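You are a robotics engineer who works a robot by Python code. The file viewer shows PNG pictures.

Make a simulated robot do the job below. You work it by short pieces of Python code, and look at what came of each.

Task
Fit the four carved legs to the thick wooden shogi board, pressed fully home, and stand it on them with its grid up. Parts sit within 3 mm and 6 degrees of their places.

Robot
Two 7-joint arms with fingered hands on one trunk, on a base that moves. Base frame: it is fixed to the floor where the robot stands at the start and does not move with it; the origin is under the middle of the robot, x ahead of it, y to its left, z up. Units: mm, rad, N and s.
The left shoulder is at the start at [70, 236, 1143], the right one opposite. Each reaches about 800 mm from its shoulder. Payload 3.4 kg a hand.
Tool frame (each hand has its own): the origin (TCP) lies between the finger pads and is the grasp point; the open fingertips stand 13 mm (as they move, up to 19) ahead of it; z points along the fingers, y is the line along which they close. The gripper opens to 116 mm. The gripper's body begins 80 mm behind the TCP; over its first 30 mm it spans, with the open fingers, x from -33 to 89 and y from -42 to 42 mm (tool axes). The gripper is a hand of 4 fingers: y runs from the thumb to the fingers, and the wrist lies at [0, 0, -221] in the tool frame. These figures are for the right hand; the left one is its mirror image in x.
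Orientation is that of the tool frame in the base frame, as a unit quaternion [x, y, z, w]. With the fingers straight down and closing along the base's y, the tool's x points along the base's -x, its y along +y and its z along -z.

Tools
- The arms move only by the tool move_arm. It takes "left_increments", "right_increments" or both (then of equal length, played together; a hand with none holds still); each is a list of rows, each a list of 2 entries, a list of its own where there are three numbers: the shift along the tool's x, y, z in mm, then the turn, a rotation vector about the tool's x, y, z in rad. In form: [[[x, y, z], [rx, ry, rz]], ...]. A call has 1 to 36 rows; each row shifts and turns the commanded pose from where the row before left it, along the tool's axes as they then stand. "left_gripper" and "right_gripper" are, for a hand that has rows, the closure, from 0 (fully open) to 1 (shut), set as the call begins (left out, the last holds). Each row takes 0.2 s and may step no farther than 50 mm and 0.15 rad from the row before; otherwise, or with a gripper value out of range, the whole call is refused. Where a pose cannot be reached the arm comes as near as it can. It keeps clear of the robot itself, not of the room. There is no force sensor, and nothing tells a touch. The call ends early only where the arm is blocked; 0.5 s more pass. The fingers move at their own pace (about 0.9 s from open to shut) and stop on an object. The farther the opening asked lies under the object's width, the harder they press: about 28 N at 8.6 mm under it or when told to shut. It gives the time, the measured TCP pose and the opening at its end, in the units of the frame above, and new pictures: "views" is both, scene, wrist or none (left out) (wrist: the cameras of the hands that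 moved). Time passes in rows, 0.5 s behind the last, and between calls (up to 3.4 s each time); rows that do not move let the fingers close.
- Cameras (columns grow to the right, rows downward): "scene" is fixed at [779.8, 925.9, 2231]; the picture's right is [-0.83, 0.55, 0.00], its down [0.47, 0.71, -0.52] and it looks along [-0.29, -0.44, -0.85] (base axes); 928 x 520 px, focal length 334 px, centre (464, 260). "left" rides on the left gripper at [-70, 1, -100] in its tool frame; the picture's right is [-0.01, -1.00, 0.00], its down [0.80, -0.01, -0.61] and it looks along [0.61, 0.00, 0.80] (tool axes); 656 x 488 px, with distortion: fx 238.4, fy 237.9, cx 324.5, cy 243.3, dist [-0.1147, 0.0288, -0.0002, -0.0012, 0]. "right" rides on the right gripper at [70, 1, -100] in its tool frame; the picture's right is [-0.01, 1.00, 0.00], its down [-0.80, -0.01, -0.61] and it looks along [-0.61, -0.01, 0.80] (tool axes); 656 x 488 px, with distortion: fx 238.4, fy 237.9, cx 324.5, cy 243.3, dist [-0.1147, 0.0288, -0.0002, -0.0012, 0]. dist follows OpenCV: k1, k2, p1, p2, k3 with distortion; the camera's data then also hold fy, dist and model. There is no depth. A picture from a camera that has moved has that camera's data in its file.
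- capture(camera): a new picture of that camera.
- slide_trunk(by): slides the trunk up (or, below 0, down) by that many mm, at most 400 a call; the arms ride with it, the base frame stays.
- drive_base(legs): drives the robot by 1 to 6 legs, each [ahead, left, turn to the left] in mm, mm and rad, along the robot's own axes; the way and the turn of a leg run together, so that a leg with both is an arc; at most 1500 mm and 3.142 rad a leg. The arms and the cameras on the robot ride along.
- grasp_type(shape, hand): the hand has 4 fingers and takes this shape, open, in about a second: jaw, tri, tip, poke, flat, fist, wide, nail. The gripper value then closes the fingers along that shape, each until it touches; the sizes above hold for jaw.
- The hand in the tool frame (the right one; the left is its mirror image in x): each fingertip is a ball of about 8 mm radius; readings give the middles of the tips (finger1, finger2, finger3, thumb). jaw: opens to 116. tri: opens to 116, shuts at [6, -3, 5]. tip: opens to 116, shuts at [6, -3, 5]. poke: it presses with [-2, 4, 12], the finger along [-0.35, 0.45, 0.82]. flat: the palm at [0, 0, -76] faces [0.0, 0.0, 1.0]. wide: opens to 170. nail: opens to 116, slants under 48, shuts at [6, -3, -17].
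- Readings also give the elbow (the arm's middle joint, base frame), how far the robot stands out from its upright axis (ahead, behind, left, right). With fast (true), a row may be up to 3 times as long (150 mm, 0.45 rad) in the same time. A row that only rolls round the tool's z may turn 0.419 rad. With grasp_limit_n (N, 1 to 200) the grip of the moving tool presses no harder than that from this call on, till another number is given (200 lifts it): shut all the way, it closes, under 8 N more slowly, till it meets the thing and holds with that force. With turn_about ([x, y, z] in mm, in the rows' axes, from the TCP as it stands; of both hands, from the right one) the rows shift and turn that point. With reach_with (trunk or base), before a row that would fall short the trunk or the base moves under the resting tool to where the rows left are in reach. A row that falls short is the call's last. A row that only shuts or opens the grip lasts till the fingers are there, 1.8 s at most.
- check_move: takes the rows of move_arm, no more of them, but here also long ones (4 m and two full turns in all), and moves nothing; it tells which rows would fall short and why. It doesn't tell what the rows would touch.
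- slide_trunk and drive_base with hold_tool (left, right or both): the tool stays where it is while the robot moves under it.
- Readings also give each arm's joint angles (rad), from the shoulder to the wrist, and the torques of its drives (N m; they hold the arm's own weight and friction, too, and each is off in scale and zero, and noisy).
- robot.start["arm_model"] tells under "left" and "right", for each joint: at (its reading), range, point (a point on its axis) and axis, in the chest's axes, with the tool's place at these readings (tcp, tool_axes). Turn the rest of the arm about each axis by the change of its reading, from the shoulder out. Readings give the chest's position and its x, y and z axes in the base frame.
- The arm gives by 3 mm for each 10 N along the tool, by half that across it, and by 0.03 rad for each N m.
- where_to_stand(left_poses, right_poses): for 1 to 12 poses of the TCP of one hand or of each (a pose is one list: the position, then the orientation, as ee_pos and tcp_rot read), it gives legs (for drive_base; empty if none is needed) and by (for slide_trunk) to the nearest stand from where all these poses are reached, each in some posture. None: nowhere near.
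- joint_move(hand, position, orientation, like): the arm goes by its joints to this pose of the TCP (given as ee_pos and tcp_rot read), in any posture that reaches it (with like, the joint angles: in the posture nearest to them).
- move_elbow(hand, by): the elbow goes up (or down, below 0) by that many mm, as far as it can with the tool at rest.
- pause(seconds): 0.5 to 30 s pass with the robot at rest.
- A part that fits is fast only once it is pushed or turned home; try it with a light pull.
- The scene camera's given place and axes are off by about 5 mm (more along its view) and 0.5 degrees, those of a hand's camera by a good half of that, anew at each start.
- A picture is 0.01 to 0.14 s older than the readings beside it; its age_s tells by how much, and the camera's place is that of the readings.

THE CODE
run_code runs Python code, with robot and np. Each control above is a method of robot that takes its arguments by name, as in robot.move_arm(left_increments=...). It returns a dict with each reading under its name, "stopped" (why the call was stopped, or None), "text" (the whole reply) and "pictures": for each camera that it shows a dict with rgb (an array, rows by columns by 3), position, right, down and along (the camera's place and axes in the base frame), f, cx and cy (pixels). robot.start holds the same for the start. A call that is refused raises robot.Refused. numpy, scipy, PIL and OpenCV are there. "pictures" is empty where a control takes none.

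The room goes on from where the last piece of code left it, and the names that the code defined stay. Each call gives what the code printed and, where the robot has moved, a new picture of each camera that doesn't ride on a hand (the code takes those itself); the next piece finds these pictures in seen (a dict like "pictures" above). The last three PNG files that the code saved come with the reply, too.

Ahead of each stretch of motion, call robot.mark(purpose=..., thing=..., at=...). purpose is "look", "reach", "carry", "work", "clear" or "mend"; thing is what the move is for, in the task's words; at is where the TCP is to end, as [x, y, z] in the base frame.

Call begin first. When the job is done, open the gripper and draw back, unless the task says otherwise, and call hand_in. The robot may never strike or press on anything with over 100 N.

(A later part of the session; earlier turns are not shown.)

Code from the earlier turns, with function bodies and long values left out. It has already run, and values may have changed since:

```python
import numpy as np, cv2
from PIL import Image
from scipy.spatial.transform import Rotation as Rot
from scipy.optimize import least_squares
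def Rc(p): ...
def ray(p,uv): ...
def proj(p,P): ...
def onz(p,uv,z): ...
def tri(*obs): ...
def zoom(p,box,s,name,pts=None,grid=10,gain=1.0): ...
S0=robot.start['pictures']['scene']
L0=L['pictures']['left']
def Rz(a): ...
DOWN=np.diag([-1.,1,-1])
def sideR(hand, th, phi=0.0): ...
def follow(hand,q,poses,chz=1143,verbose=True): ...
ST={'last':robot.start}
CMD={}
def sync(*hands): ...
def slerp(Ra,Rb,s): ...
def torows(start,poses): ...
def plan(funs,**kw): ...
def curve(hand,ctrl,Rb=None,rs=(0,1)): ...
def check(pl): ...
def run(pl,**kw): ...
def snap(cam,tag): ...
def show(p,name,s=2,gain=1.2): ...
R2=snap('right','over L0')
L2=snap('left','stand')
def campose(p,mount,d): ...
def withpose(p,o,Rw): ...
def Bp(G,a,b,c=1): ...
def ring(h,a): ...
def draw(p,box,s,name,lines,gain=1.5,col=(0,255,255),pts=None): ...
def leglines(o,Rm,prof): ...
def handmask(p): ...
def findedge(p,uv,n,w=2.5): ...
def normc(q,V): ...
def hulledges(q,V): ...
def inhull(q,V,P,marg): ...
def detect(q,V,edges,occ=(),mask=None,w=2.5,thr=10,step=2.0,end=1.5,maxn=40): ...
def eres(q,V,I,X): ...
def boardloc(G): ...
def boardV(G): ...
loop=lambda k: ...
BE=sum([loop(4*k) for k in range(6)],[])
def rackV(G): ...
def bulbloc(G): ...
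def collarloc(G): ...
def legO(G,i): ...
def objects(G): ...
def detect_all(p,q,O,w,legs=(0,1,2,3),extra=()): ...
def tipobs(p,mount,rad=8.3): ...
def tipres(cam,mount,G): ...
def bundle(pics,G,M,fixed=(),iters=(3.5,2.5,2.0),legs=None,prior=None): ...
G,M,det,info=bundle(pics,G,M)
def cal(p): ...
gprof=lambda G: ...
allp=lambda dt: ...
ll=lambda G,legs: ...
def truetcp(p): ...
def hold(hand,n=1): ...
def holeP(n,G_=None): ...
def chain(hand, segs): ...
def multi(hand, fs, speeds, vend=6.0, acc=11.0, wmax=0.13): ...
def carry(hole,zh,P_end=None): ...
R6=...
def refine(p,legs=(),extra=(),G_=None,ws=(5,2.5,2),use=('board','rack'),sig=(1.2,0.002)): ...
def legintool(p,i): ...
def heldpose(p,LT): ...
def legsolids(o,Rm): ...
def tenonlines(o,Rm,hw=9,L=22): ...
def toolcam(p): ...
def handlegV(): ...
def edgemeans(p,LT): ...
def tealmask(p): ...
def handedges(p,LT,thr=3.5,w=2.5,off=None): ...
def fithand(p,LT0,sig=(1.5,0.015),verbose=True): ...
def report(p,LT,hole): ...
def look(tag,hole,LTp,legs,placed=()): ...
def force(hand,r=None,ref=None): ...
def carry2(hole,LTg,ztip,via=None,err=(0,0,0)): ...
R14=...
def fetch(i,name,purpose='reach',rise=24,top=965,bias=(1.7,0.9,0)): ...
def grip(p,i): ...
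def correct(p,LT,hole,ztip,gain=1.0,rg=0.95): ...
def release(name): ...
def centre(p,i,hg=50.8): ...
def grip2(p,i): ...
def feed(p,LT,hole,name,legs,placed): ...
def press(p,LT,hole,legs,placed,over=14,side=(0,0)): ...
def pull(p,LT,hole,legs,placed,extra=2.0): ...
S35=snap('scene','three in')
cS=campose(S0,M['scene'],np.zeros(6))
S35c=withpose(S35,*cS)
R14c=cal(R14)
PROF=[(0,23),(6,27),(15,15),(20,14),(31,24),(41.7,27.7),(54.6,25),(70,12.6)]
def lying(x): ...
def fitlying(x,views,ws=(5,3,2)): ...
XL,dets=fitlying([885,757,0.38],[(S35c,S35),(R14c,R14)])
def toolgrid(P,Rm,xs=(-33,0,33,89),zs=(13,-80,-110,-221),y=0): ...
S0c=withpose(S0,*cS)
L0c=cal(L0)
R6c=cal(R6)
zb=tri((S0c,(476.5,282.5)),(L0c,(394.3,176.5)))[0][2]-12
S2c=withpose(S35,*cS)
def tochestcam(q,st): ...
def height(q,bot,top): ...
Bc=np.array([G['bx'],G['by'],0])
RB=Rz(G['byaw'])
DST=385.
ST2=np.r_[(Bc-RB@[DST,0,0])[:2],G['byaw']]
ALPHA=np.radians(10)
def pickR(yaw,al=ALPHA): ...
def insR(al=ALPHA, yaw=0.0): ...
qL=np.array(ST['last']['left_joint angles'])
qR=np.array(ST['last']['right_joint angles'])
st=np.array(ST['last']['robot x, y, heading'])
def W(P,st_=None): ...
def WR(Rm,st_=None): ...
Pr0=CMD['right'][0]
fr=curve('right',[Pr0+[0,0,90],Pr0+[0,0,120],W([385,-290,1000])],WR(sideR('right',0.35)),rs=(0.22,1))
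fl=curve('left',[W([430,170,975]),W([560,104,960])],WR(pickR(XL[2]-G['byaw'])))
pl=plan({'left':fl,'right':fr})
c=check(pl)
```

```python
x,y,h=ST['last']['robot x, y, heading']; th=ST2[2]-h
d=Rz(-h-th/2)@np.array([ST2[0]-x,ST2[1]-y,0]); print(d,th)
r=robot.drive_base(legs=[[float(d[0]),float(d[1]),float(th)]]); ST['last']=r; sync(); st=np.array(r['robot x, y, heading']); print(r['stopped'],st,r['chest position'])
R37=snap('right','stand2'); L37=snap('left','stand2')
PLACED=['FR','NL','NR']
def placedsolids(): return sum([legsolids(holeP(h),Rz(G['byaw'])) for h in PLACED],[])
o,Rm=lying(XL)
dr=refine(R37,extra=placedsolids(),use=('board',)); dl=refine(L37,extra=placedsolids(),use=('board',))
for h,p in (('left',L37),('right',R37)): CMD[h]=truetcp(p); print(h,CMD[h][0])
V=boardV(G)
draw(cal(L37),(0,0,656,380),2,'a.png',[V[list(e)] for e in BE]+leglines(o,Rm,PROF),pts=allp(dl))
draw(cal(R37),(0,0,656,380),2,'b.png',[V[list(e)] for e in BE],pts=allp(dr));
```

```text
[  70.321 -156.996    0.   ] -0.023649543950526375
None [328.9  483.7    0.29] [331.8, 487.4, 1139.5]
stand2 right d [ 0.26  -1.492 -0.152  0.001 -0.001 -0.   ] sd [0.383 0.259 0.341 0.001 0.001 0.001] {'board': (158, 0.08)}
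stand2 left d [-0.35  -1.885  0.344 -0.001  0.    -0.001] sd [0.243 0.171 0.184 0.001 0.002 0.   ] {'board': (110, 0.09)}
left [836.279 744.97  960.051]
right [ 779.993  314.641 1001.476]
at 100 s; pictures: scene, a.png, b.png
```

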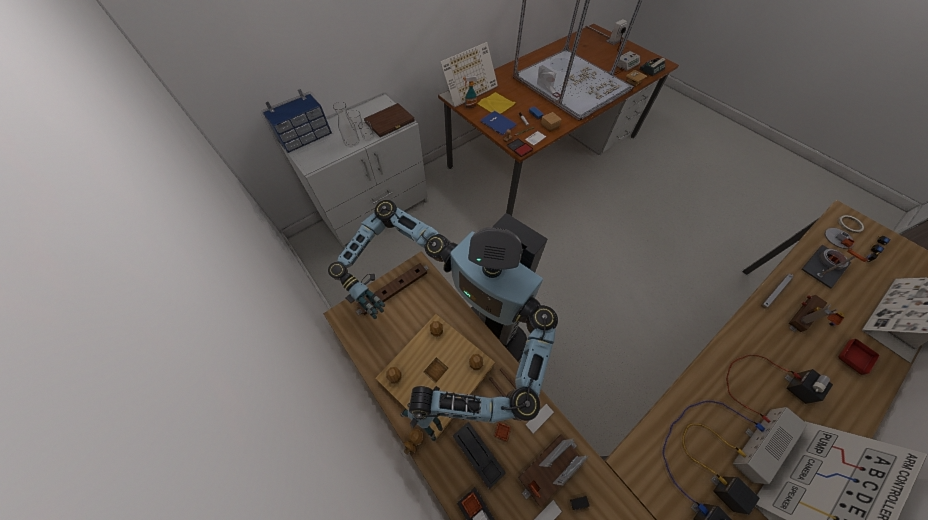

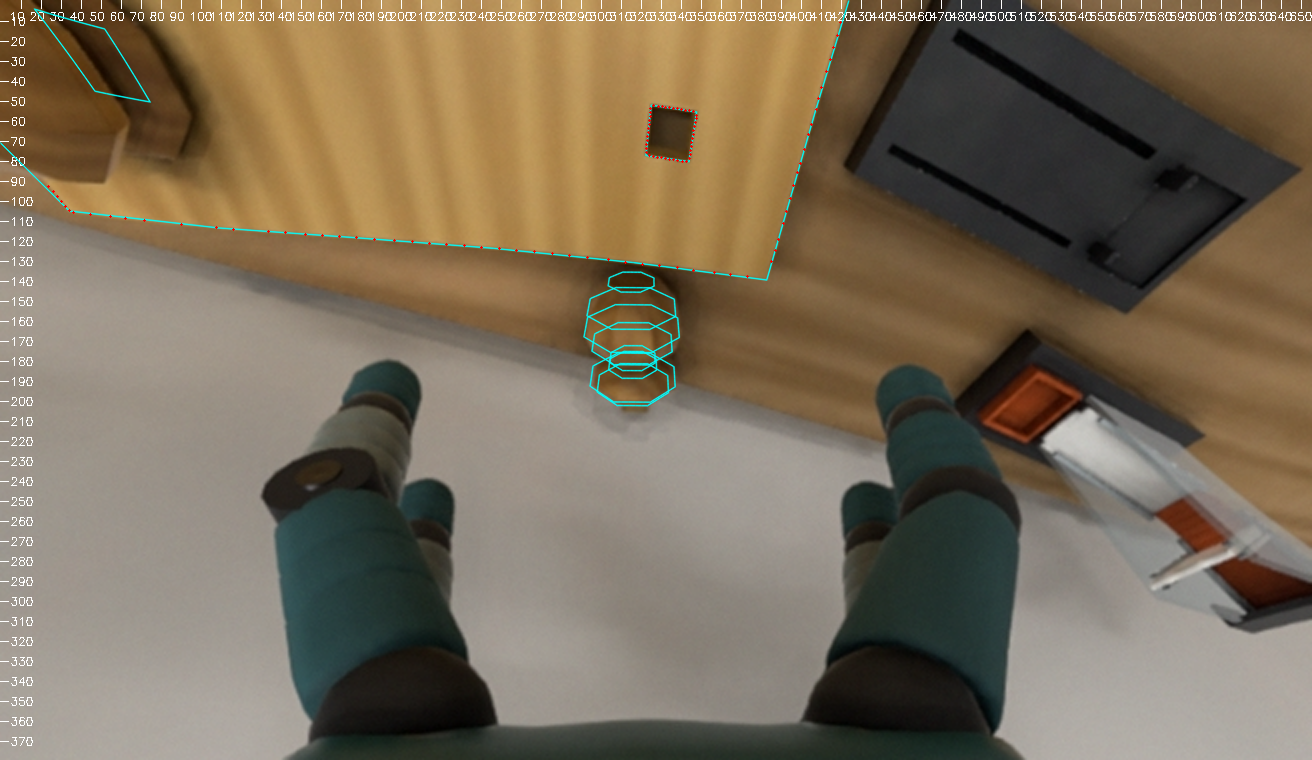

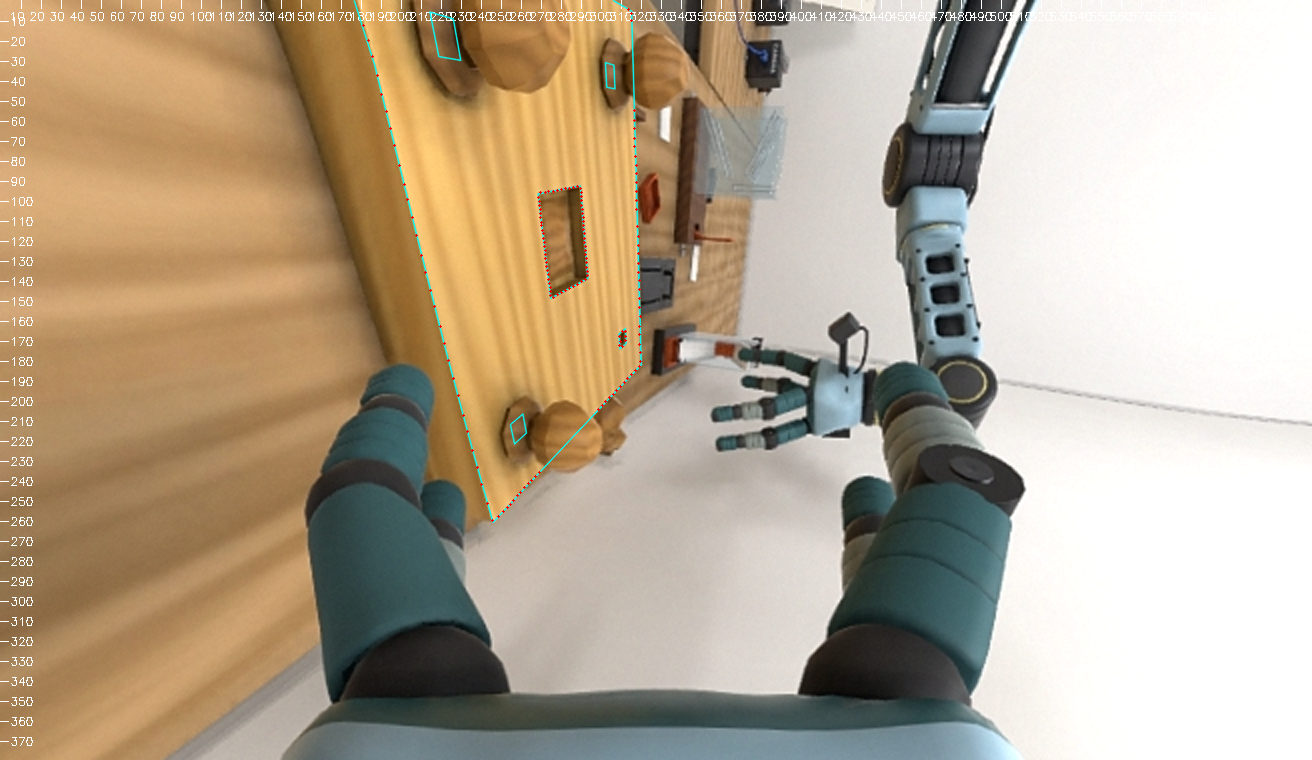

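```python
XL,dets=fitlying(XL,[(S35c,S35),(R14c,R14),(cal(L37),L37)],ws=(2.5,2)); print(XL)
def BW(a,b,z): return Bc+RB@[a,b,0]+[0,0,z]
def pickpose(XL):
    o,Rm=lying(XL); Rp=pickR(XL[2]); return o+Rm@[0,0,43.5]-4*Rp[:,2],Rp
Pg,Rp=pickpose(XL); print(Pg)
pre=Pg-52*Rp[:,2]
fl=curve('left',[Pg-110*Rp[:,2],pre],Rp); fr=curve('right',[BW(0,-270,930)],RB@sideR('right',0.35))
pl=plan({'left':fl,'right':fr},vmax=30)
c=robot.check_move(left_increments=torows(CMD['left'],pl['left']+[(Pg,Rp)])); print(c['text'])
if 'every row is in reach' in c['text']:
    robot.mark(purpose='mend',thing='fallen carved leg',at=Pg.round().tolist())
    r=run(pl,left_gripper=1-70/116)
    L38=snap('left','pre pick'); R38=snap('right','spectator')
    LHALF=[[(82,488),(120,390),(153,366),(135,270),(140,225),(190,195),(225,176),(250,180),(256,200),(236,237),(266,240),(262,275),(238,310),(250,358),(400,358),(412,310),(386,270),(384,240),(415,238),(392,200),(398,180),(430,180),(470,205),(510,245),(503,368),(535,395),(573,488)]]
    L38['poly']=LHALF
    dl=refine(L38,extra=placedsolids(),use=('board',)); dr=refine(R38,extra=placedsolids(),use=('board',))
    XL,dets=fitlying(XL,[(cal(L38),L38)],ws=(3,2)); print(XL)
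    o,Rm=lying(XL)
    show(L38,'a.png',gain=1.5)
    draw(cal(L38),(255,125,395,265),8,'b.png',leglines(o,Rm,PROF)+tenonlines(o,Rm,8,24),gain=1.9)
    zoom(L38,(255,125,395,265),8,'c.png',gain=1.9)
```

```text
[890.416 757.809   0.382]
[888.102 756.879 791.101]
every row is in reach
left fingertips at the last pose, as now bent (base frame): [[897.0, 689.0, 784.0], [931.0, 703.0, 790.0], [882.0, 826.0, 790.0], [847.0, 812.0, 783.0]]
t 101.5 stopped None
 left pos [879.2 754.1 840.2] err [-0.5  0.6 -2.1] rot err [ 0.001 -0.001  0.001] w 68.2 q [ 1.32  0.33 -1.43  1.14  1.19 -1.42 -0.66]
 right pos [772.4 335.5 929.7] err [-0.4  2.2 -0.3] rot err [ 0.001  0.001 -0.003] w 115.5 q [ 1.03  1.56 -1.44  1.75  2.8  -1.24 -1.89]
pre pick left d [ 0.074 -0.967  0.091  0.002  0.001  0.   ] sd [0.048 0.065 0.135 0.002 0.002 0.001] {'board': (91, 0.13)}
spectator right d [ 0.986 -2.495 -0.181 -0.    -0.    -0.001] sd [0.373 0.337 0.301 0.001 0.001 0.001] {'board': (151, 0.1)}
[889.305 757.908   0.413]
at 102 s; pictures: scene, a.png, b.png, c.png
```

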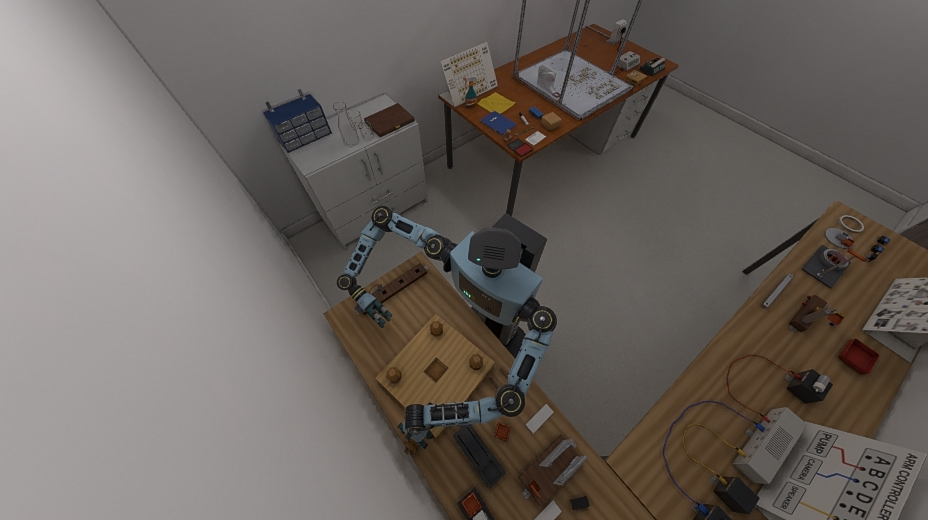

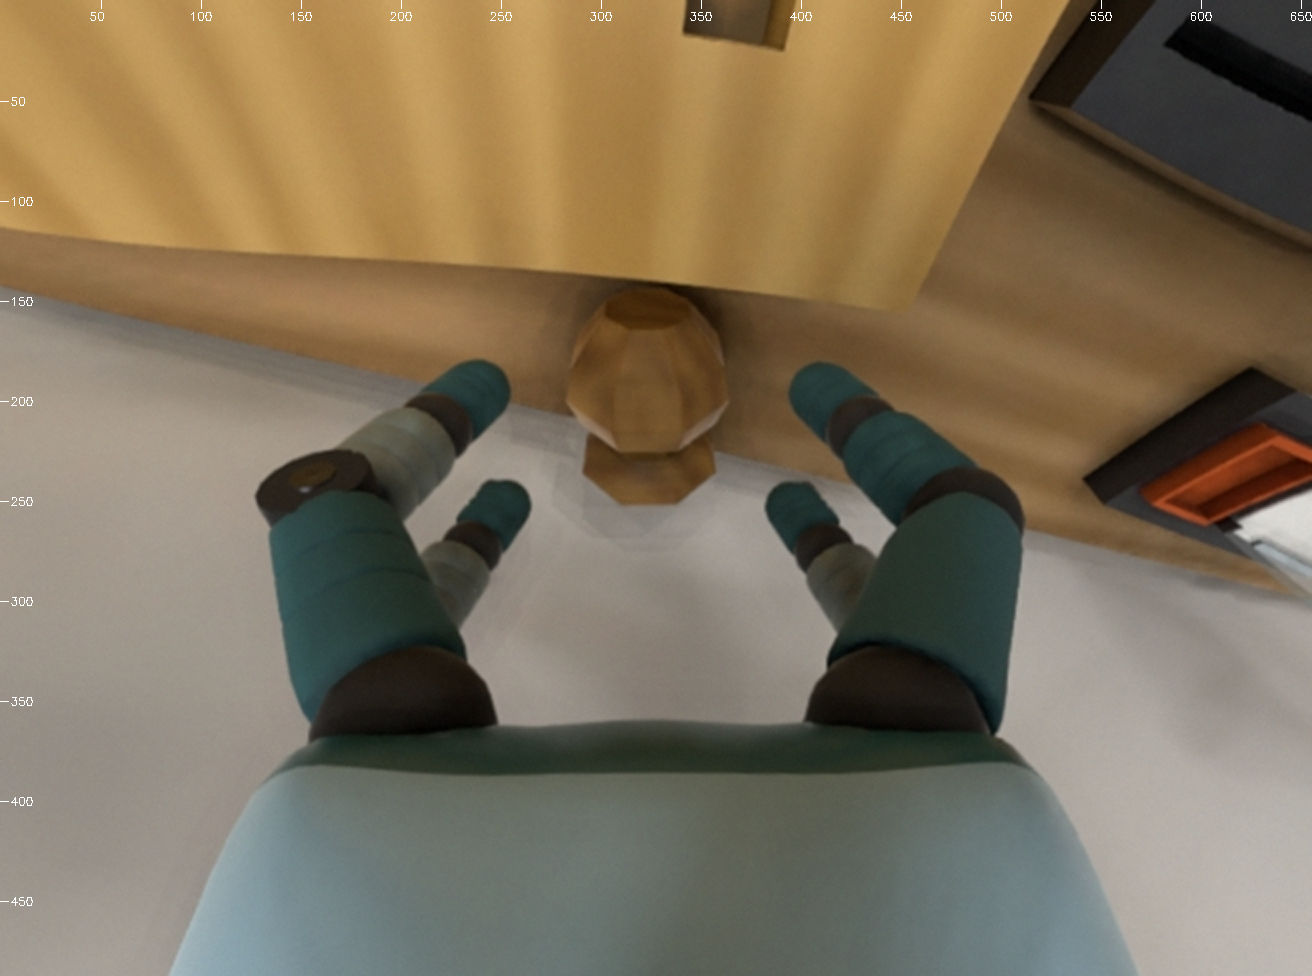

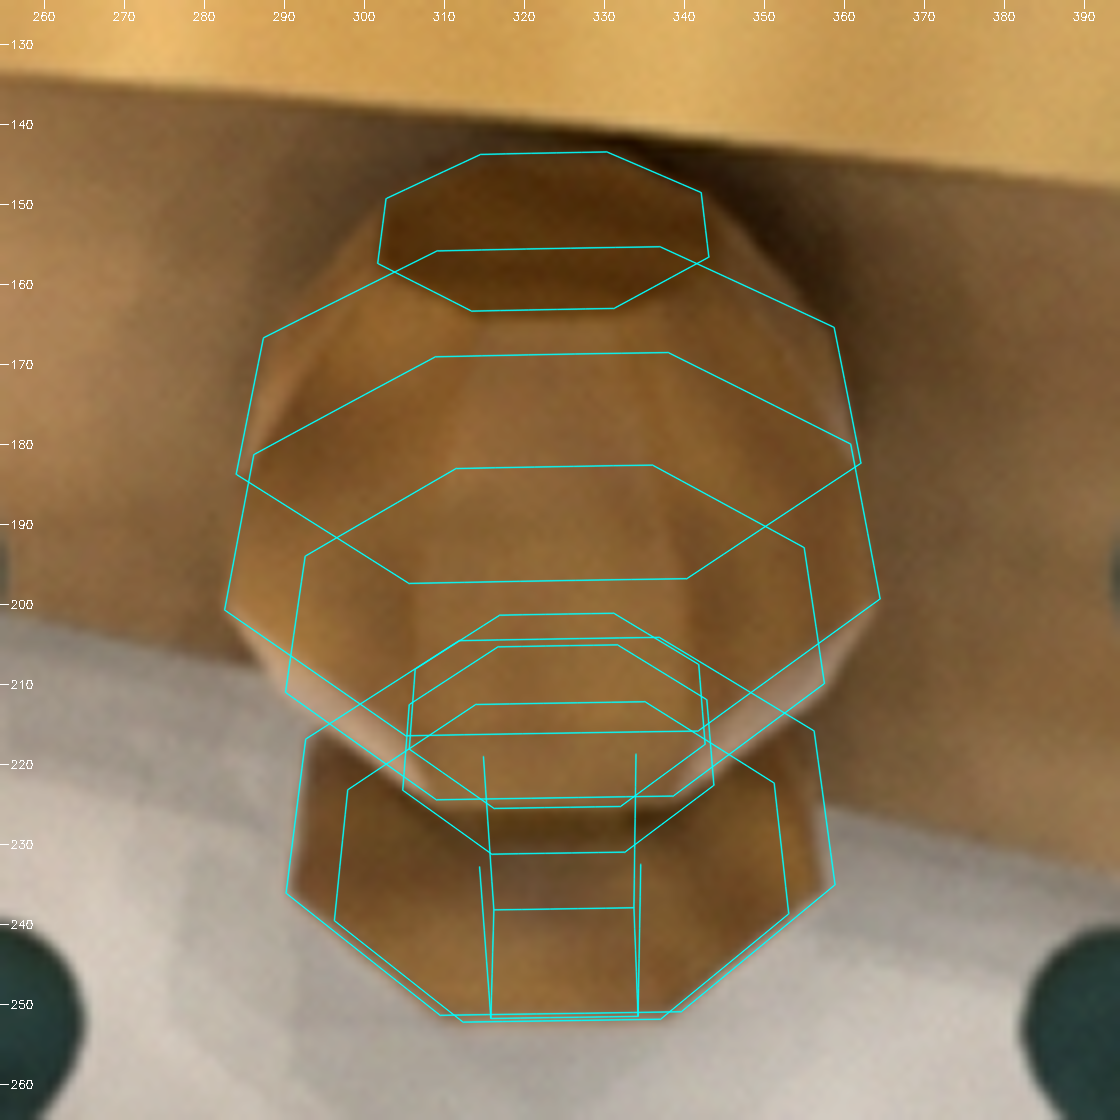

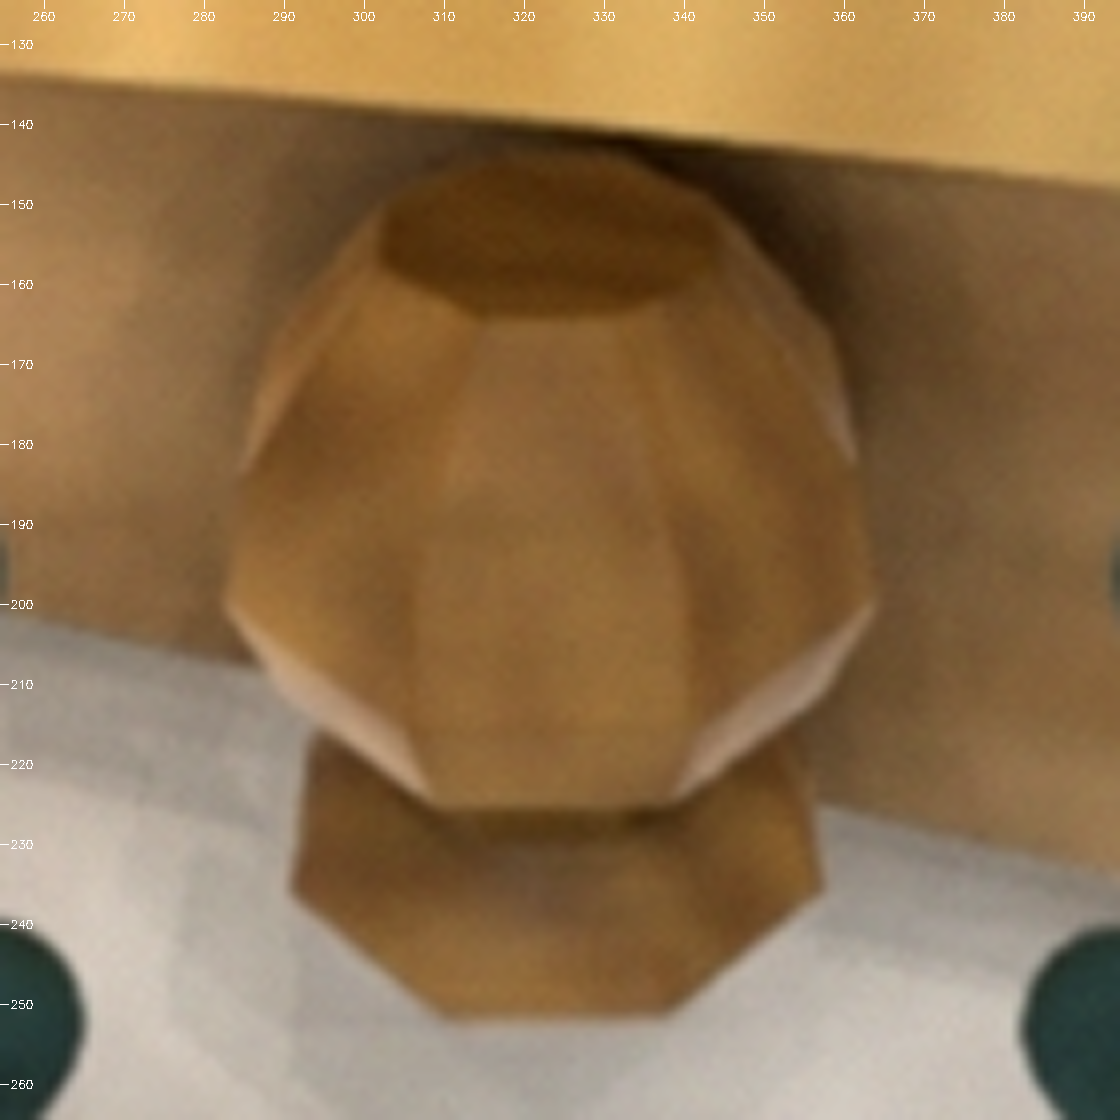

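```python
XL=np.array([889.7,757.8,0.395]); Pg,Rp=pickpose(XL)
Pt,Rt=truetcp(L38); dP=Pg-Pt; print(dP)
Pn=CMD['left'][0]+dP; Rn=slerp(np.eye(3),Rp@Rt.T,0.8)@CMD['left'][1]
r=run(plan({'left':curve('left',[Pn-40*Rp[:,2],Pn],Rn)},vmax=14))
L39=snap('left','at pick'); L39['poly']=LHALF
dl=refine(L39,extra=placedsolids(),use=('board',)); print(truetcp(L39)[0]-Pg, r['left_fingertips'])
o,Rm=lying(XL)
draw(cal(L39),(200,120,450,340),5,'a.png',leglines(o,Rm,PROF),gain=1.9)
a=draw(cal(L37),(285,125,345,215),10,'b.png',[],gain=1.9); b=draw(cal(L37),(285,125,345,215),10,'b.png',tenonlines(o,Rm,8,25),gain=1.9); Image.fromarray(np.hstack([a,b])).save('b.png')
```

```text
[  7.976   2.686 -49.176]
t 103.5 stopped None
 left pos [888.4 755.7 793.1] err [ 0.7 -0.5 -0. ] rot err [ 0.001  0.001 -0.001] w 68.2 q [ 1.26  0.25 -1.44  0.98  1.16 -1.32 -0.71]
 right pos [772.5 335.6 929.7] err [-0.3  2.3 -0.3] rot err [-0.002  0.002 -0.005] w 115.5 q [ 1.03  1.56 -1.44  1.75  2.8  -1.24 -1.89]
at pick left d [ 0.037 -0.348 -0.434 -0.    -0.001  0.001] sd [0.197 0.935 0.736 0.002 0.002 0.001] {'board': (43, 0.1)}
[ 1.628 -0.534  1.229] [[-19.3, 42.7, 3.6], [19.6, 42.8, 3.7], [19.0, -43.4, 4.4], [-18.5, -43.3, 5.3]]
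at 103 s; pictures: scene, a.png, b.png
```

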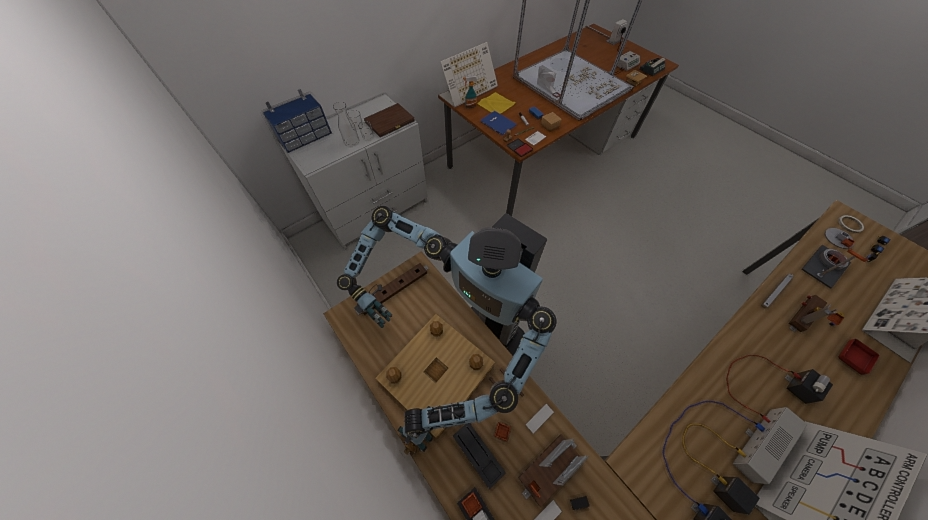

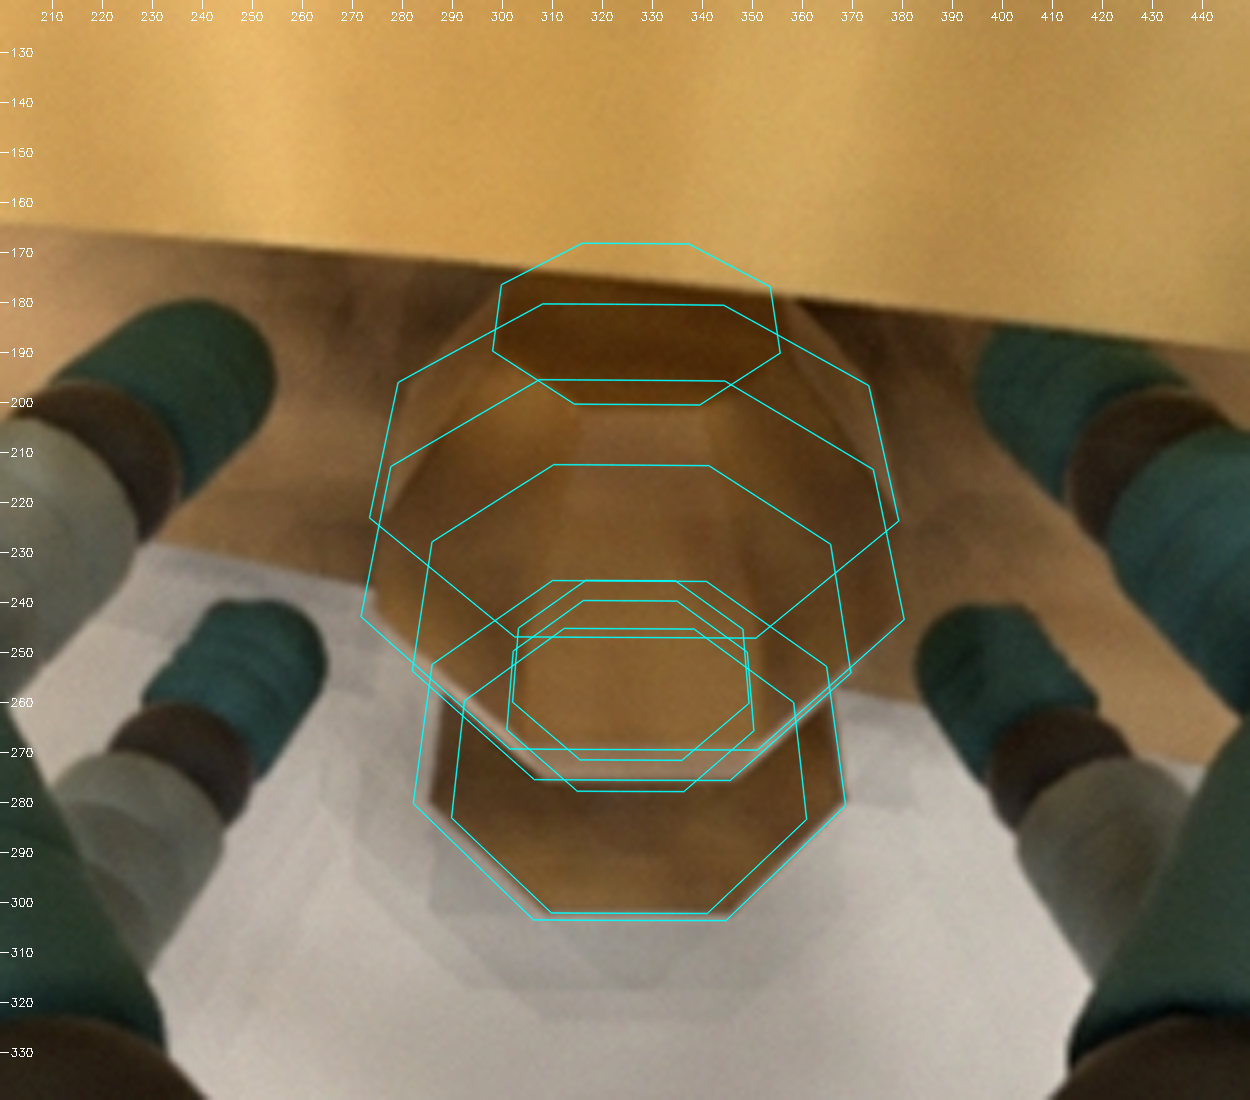

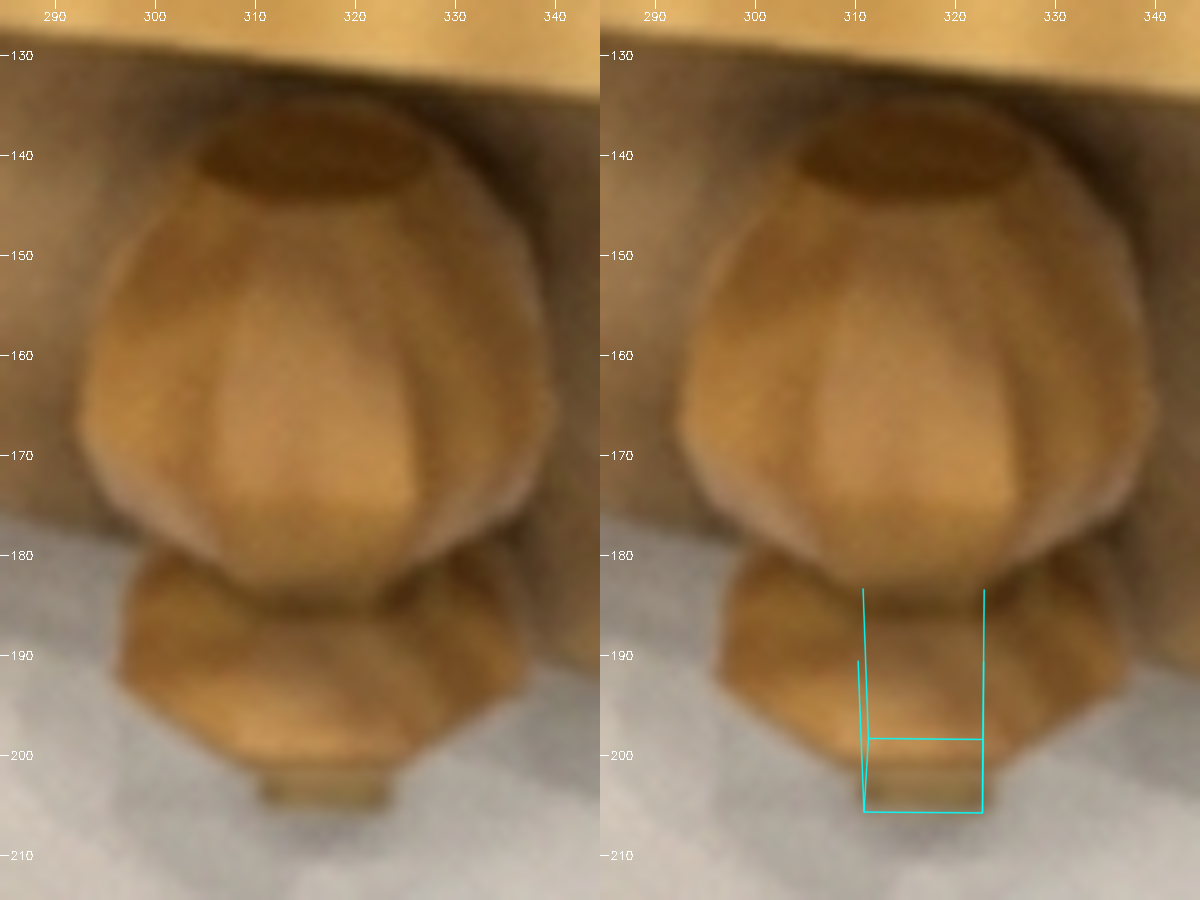

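```python
PROF2=[(0,23),(6,27),(15,15),(20,14),(31,24),(41.7,27.7),(54.6,24.6),(70,12.6)]
LV=np.concatenate([ring(h,a) for h,a in PROF2]); 
def legedges(q,V_,mask,occ=(),w=3,thr=6,foot=True):
    B=V_[32:]; C=V_[:24]; out=[]
    I,X,m=detect(q,B,hulledges(q,B),occ=list(occ)+[C],mask=mask,w=w,thr=thr,end=1,step=1.5); out.append((I+32,X,m))
    I,X,m=detect(q,C,hulledges(q,C),occ=list(occ)+[B],mask=mask,w=w,thr=thr,end=1,step=1.5); out.append((I,X,m))
    n=V_[56:].mean(0)-V_[48:56].mean(0)
    if foot and n@(q['position']-V_[56:].mean(0))>0:
        I,X,m=detect(q,V_,[(56+k,56+(k+1)%8) for k in range(8)],occ=list(occ),mask=mask,w=w,thr=thr,end=1.5,step=1.5); out.append((I,X,m))
    return [np.concatenate([u[k] for u in out]) for k in range(3)]
def fitleg(views,o,Rm,sig=(3,0.03),ws=(4,3,2.2),bias=0.):
    x=np.zeros(6); c=np.array([0,0,43.])
    def mk(x):
        R_=Rot.from_rotvec(x[3:]).as_matrix()@Rm; return o+Rm@c+x[:3]-R_@c,R_
    for w in ws:
        t,R_=mk(x); dets=[(q,legedges(q,LV@R_.T+t,mask,occ,w)) for q,mask,occ in views]
        def f(x):
            t,R_=mk(x); e=np.concatenate([eres(q,LV@R_.T+t,I.astype(int),X) for q,(I,X,_) in dets])/0.5
            return np.r_[np.sign(e)*np.sqrt(np.log1p(e**2))*0.7,x/np.r_[[sig[0]]*3,[sig[1]]*3]]
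        s=least_squares(f,x,x_scale=np.r_[[1]*3,[.01]*3]); x=s.x
    print('leg shift',x.round(3),'sd',np.sqrt(np.diag(np.linalg.inv(s.jac.T@s.jac))).round(3),[len(d[1][0]) for d in dets])
    return mk(x),dets
def view(p,occ=()):
    q=cal(p); q['src']=p; return (q,tealmask(p),occ)
edgeocc=[np.array([Bp(G,182,60),Bp(G,182,166),Bp(G,170,60),Bp(G,170,166),Bp(G,182,60,0.9),Bp(G,182,166,0.9)])]
o,Rm=lying(XL)
for vs in ([view(L39,edgeocc)],[view(L38,edgeocc)],[view(L37,edgeocc)],[view(L39,edgeocc),view(L38,edgeocc),view(L37,edgeocc),view(R14,edgeocc)]):
    (o2,Rm2),dets=fitleg(vs,o,Rm)
draw(cal(L39),(255,150,400,320),6,'a.png',leglines(o2,Rm2,PROF2),gain=1.9,pts=dets[0][1][2]);
```

```text
leg shift [-0.201  0.674 -0.649 -0.008  0.018  0.007] sd [0.158 0.086 0.159 0.007 0.004 0.003] [207]
leg shift [-0.666  0.064  0.574 -0.007  0.022  0.007] sd [0.191 0.112 0.267 0.009 0.006 0.004] [174]
leg shift [-0.683 -0.156  1.117 -0.017  0.013  0.007] sd [0.577 0.296 1.05  0.018 0.012 0.009] [96]
leg shift [ 0.19   0.662 -0.874 -0.007  0.012  0.007] sd [0.109 0.066 0.122 0.006 0.003 0.002] [206, 187, 98, 90]
at 103 s; pictures: a.png
```

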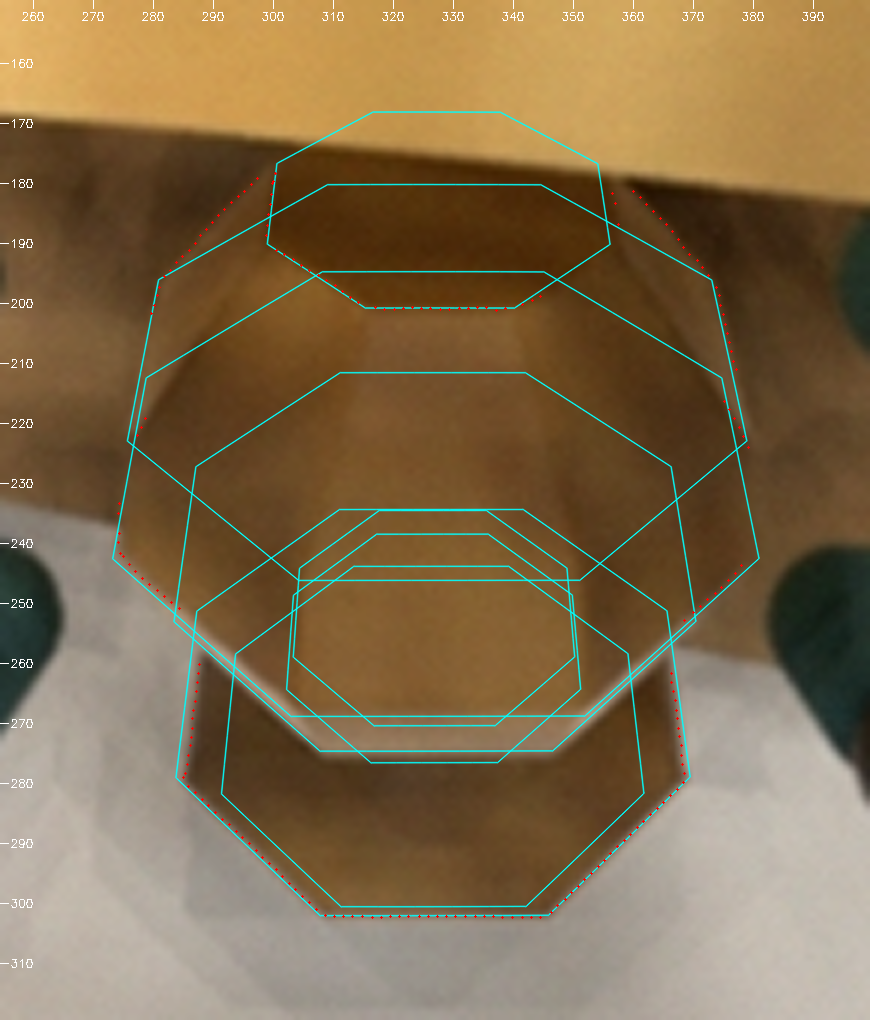

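```python
Pt,Rt=truetcp(L39); Pg=o2+Rm2@[0,0,43.5]-4*Rt[:,2]; dP=Pg-Pt; print(dP)
Pn=CMD['left'][0]+dP
r=run({'left':[(Pn,CMD['left'][1])]*8},left_gripper=1.0); print(r['left_fingertips'])
L40=snap('left','picked')
def toolview(p):
    q=toolcam(p); return (q,tealmask(p),())
def intool(p,o,Rm):
    campose(p,M[p['cam']],np.zeros(6)); P,Rt=truetcp(p); return Rt.T@(o-P),Rt.T@Rm
LL=intool(L40,o2,Rm2)
LL,dets=fitleg([toolview(L40)],*LL); print(LL[0]+LL[1]@[0,0,43.5],LL[1])
draw(toolcam(L40),(200,120,450,340),5,'a.png',leglines(*LL,PROF2),gain=1.9,pts=dets[0][1][2]);
```

```text
[-1.434  1.199 -2.095]
t 106.3 stopped None
 left pos [887.3 756.7 792.6] err [ 1.  -0.7  1.6] rot err [ 0.001 -0.001 -0.003] w 37.5 q [ 1.28  0.26 -1.48  1.    1.19 -1.31 -0.7 ]
 right pos [772.6 335.5 929.6] err [-0.2  2.2 -0.4] rot err [-0.002  0.    -0.006] w 115.5 q [ 1.03  1.56 -1.43  1.75  2.8  -1.24 -1.88]
[[-19.6, 25.4, 4.1], [19.4, 27.3, 4.5], [18.3, -24.9, 4.6], [-19.5, -24.4, 3.1]]
leg shift [ 0.328  1.045 -2.089  0.018  0.007 -0.019] sd [0.233 0.078 0.266 0.007 0.004 0.004] [150]
[-0.114  0.482  3.62 ] [[ 0.2   -0.03  -0.979]
 [ 0.012 -0.999  0.033]
 [-0.98  -0.019 -0.2  ]]
at 106 s; pictures: scene, a.png
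```

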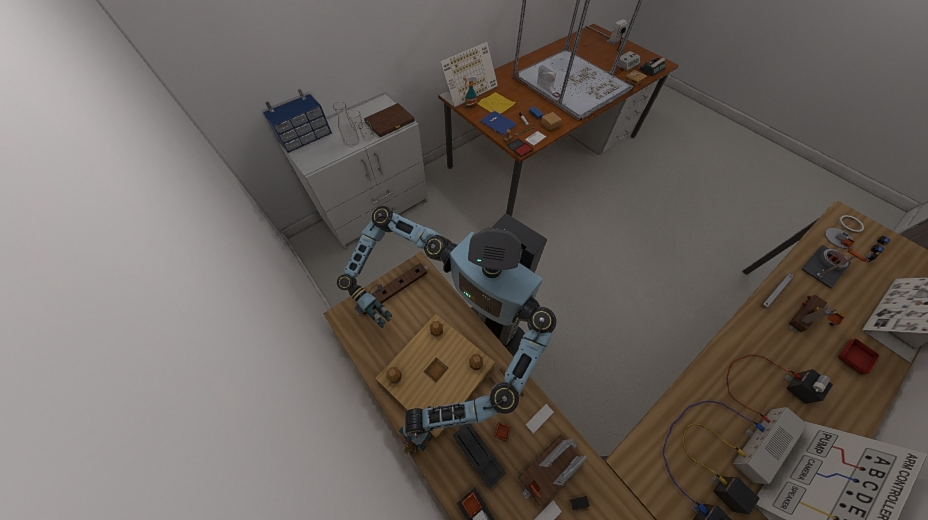

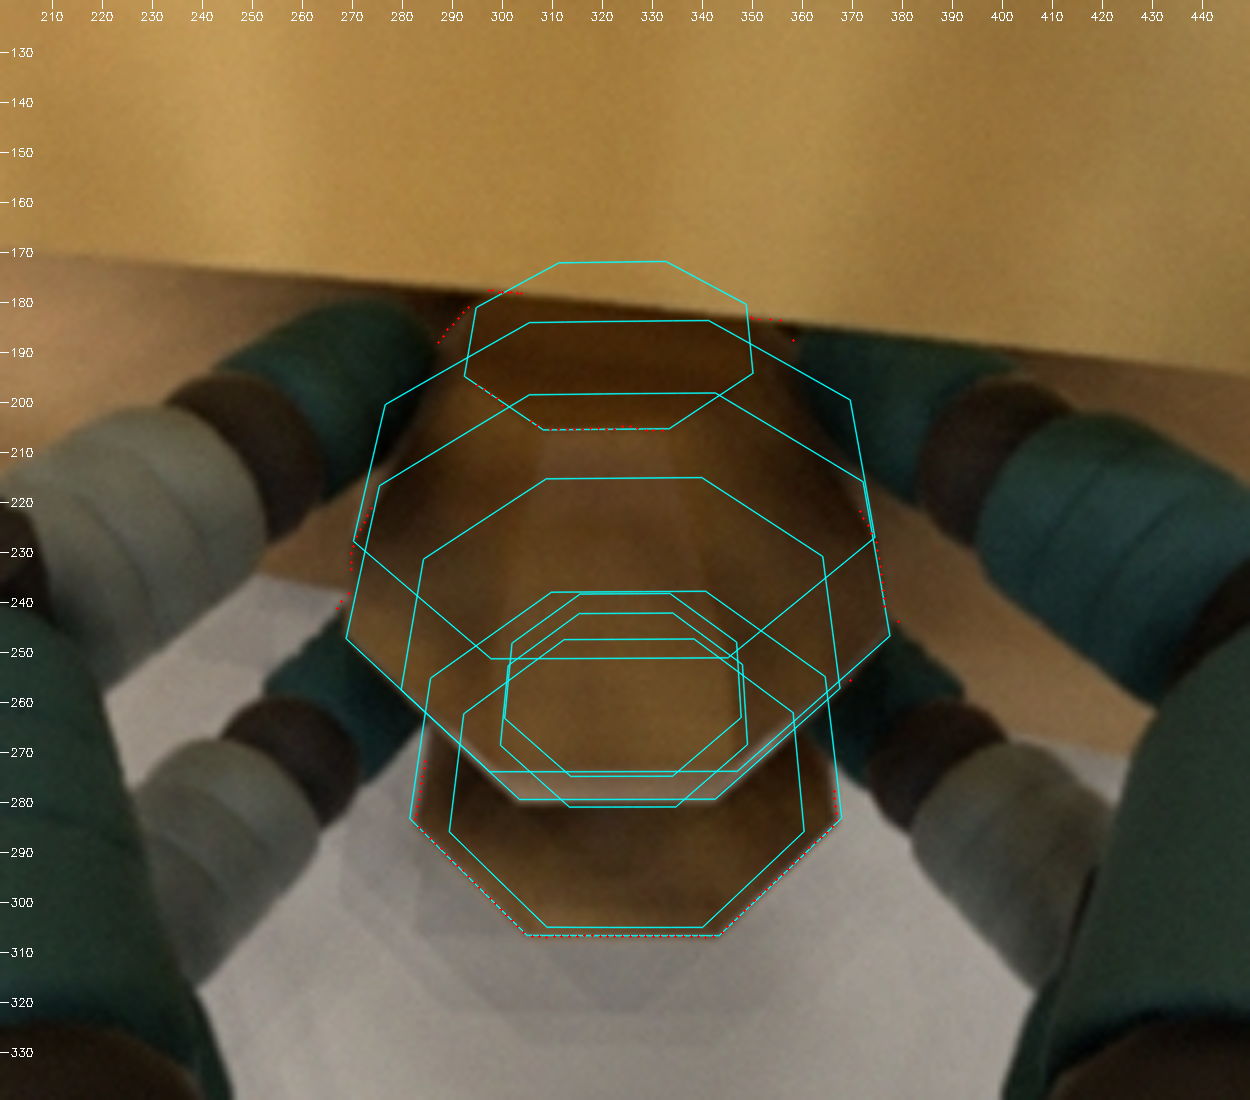

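```python
TIPH=np.array([0,0,G['hc']-22])
RLEG=Rz(G['byaw']+np.pi/2)   # leg upright, its top flat facing the left hand
Ri=RLEG@LL[1].T; print((RB.T@Ri).round(2))
e=holeP('FL')+[0,0,13]-Ri@(LL[0]+LL[1]@TIPH); print(e)
P=CMD['left'][0]; up=P+[-3,-1,75]
fs=chain('left',[([up],None,(0,1)),([up+[-2,0,50],[e[0]+10,e[1],935],e],Ri,(0.05,0.9))])
pl=multi('left',fs,[16,44],vend=4); print(np.array([p for p,_ in pl['left']]).round().T)
print('lowest tenon tip',[round((p+R_@(LL[0]+LL[1]@TIPH))[2]) for p,R_ in pl['left']])
c=check(pl)
def lookL(tag,LLp):
    l=snap('left',tag); p=snap('right',tag); l['poly']=LGRIP
    LLn,dets=fitleg([toolview(l)],*LLp,sig=(1.5,0.02))
    campose(l,M['left'],np.zeros(6)); P,Rt=truetcp(l); o,Rm=P+Rt@LLn[0],Rt@LLn[1]
    ex=placedsolids()+legsolids(o,Rm)
    dl=refine(l,extra=ex,use=('board',)); dr=refine(p,extra=ex+[o+np.r_[ring(-20,12),ring(80,50)]@Rm.T],use=('board',))
    P,Rt=truetcp(l); o,Rm=P+Rt@LLn[0],Rt@LLn[1]
    print('tip from mortise',(RB.T@(o+Rm@TIPH-holeP('FL'))).round(2),'tilt',Rot.from_matrix(RB.T@Rm@RLEG.T@RB).as_rotvec().round(4))
    V=boardV(G); ln=[V[list(e)] for e in BE]+leglines(o,Rm,PROF2)+tenonlines(o,Rm,8.5,25)
    draw(cal(l),(0,60,656,380),2,'a.png',ln,pts=allp(dl),gain=1.5)
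    u=proj(cal(p),holeP('FL')).astype(int); box=(u[0]-12,u[1]-25,u[0]+48,u[1]+25)
    a=draw(cal(p),box,11,'b.png',[],gain=1.3); b=draw(cal(p),box,11,'b.png',ln,gain=1.3); Image.fromarray(np.hstack([a,b])).save('b.png')
    a=draw(cal(l),(260,160,390,350),5,'c.png',[],gain=1.8); b=draw(cal(l),(260,160,390,350),5,'c.png',ln,gain=1.8,pts=dets[0][1][2]); Image.fromarray(np.hstack([a,b])).save('c.png')
    print(ST['last']['left_fingertips'],ST['last']['left_joint torques'])
    return l,p,LLn,(o,Rm)
LGRIP=[[(82,488),(120,390),(153,366),(160,250),(170,220),(215,198),(262,178),(285,180),(292,195),(275,220),(270,243),(288,262),(262,295),(242,320),(250,358),(400,358),(405,320),(385,290),(362,262),(380,243),(376,218),(356,195),(365,180),(390,182),(435,205),(475,220),(492,250),(503,368),(535,395),(573,488)]]
if 'every row is in reach' in c['text']:
    robot.mark(purpose='mend',thing='fallen carved leg',at=[round(e[0]),round(e[1]),861])
    r=run(pl); ref=r
    L41,R41,LL41,oR=lookL('hover FL 2',LL)
```

```text
[[ 0.03  1.    0.02]
 [ 0.2   0.01 -0.98]
 [-0.98  0.03 -0.2 ]]
[785.319 736.72  889.57 ]
[[886. 885. 885. 884. 883. 882. 880. 877. 873. 868. 862. 855. 849. 841. 834. 827. 819. 812. 806. 800. 795. 792. 789. 785.]
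 [757. 757. 757. 757. 756. 756. 756. 755. 754. 753. 752. 750. 749. 747. 746. 744. 743. 741. 740. 739. 738. 738. 737. 737.]
 [800. 816. 832. 848. 864. 875. 880. 886. 892. 898. 903. 907. 910. 913. 914. 915. 915. 914. 913. 910. 906. 903. 898. 890.]]
lowest tenon tip [795, 811, 827, 843, 859, 869, 870, 872, 873, 874, 873, 873, 871, 870, 867, 865, 862, 858, 855, 851, 846, 843, 838, 829]
every row is in reach
left fingertips at the last pose, as now bent (base frame): [[812.0, 737.0, 909.0], [812.0, 745.0, 872.0], [763.0, 729.0, 870.0], [764.0, 723.0, 907.0]]
t 111.7 stopped None
 left pos [783.4 737.6 890. ] err [-1.9  0.9  0.4] rot err [-0.001 -0.001 -0.001] w 36.5 q [ 0.62  0.75 -0.75  1.35  2.33 -1.2  -0.06]
 right pos [773.9 334.6 930. ] err [1.1 1.3 0. ] rot err [-0.003 -0.001 -0.004] w 115.5 q [ 1.03  1.55 -1.44  1.75  2.8  -1.24 -1.89]
leg shift [-1.015 -0.536 -0.814  0.005  0.066 -0.001] sd [0.127 0.057 0.166 0.007 0.003 0.002] [239]
hover FL 2 left d [ 0.165  0.539 -0.655  0.001 -0.001 -0.001] sd [0.209 0.138 0.194 0.001 0.    0.001] {'board': (122, 0.07)}
hover FL 2 right d [ 0.18  -0.921  0.037  0.002  0.001 -0.   ] sd [0.379 0.344 0.311 0.001 0.001 0.001] {'board': (146, 0.1)}
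tip from mortise [-1.55  5.42 13.92] tilt [ 0.065  0.001 -0.005]
[[-19.1, 25.0, 4.3], [19.2, 25.1, 4.0], [18.8, -23.6, 3.8], [-19.4, -24.6, 2.8]] [10.27, 3.53, 4.83, 3.62, 0.92, -0.2, 0.08]
at 112 s; pictures: scene, a.png, b.png, c.png
```

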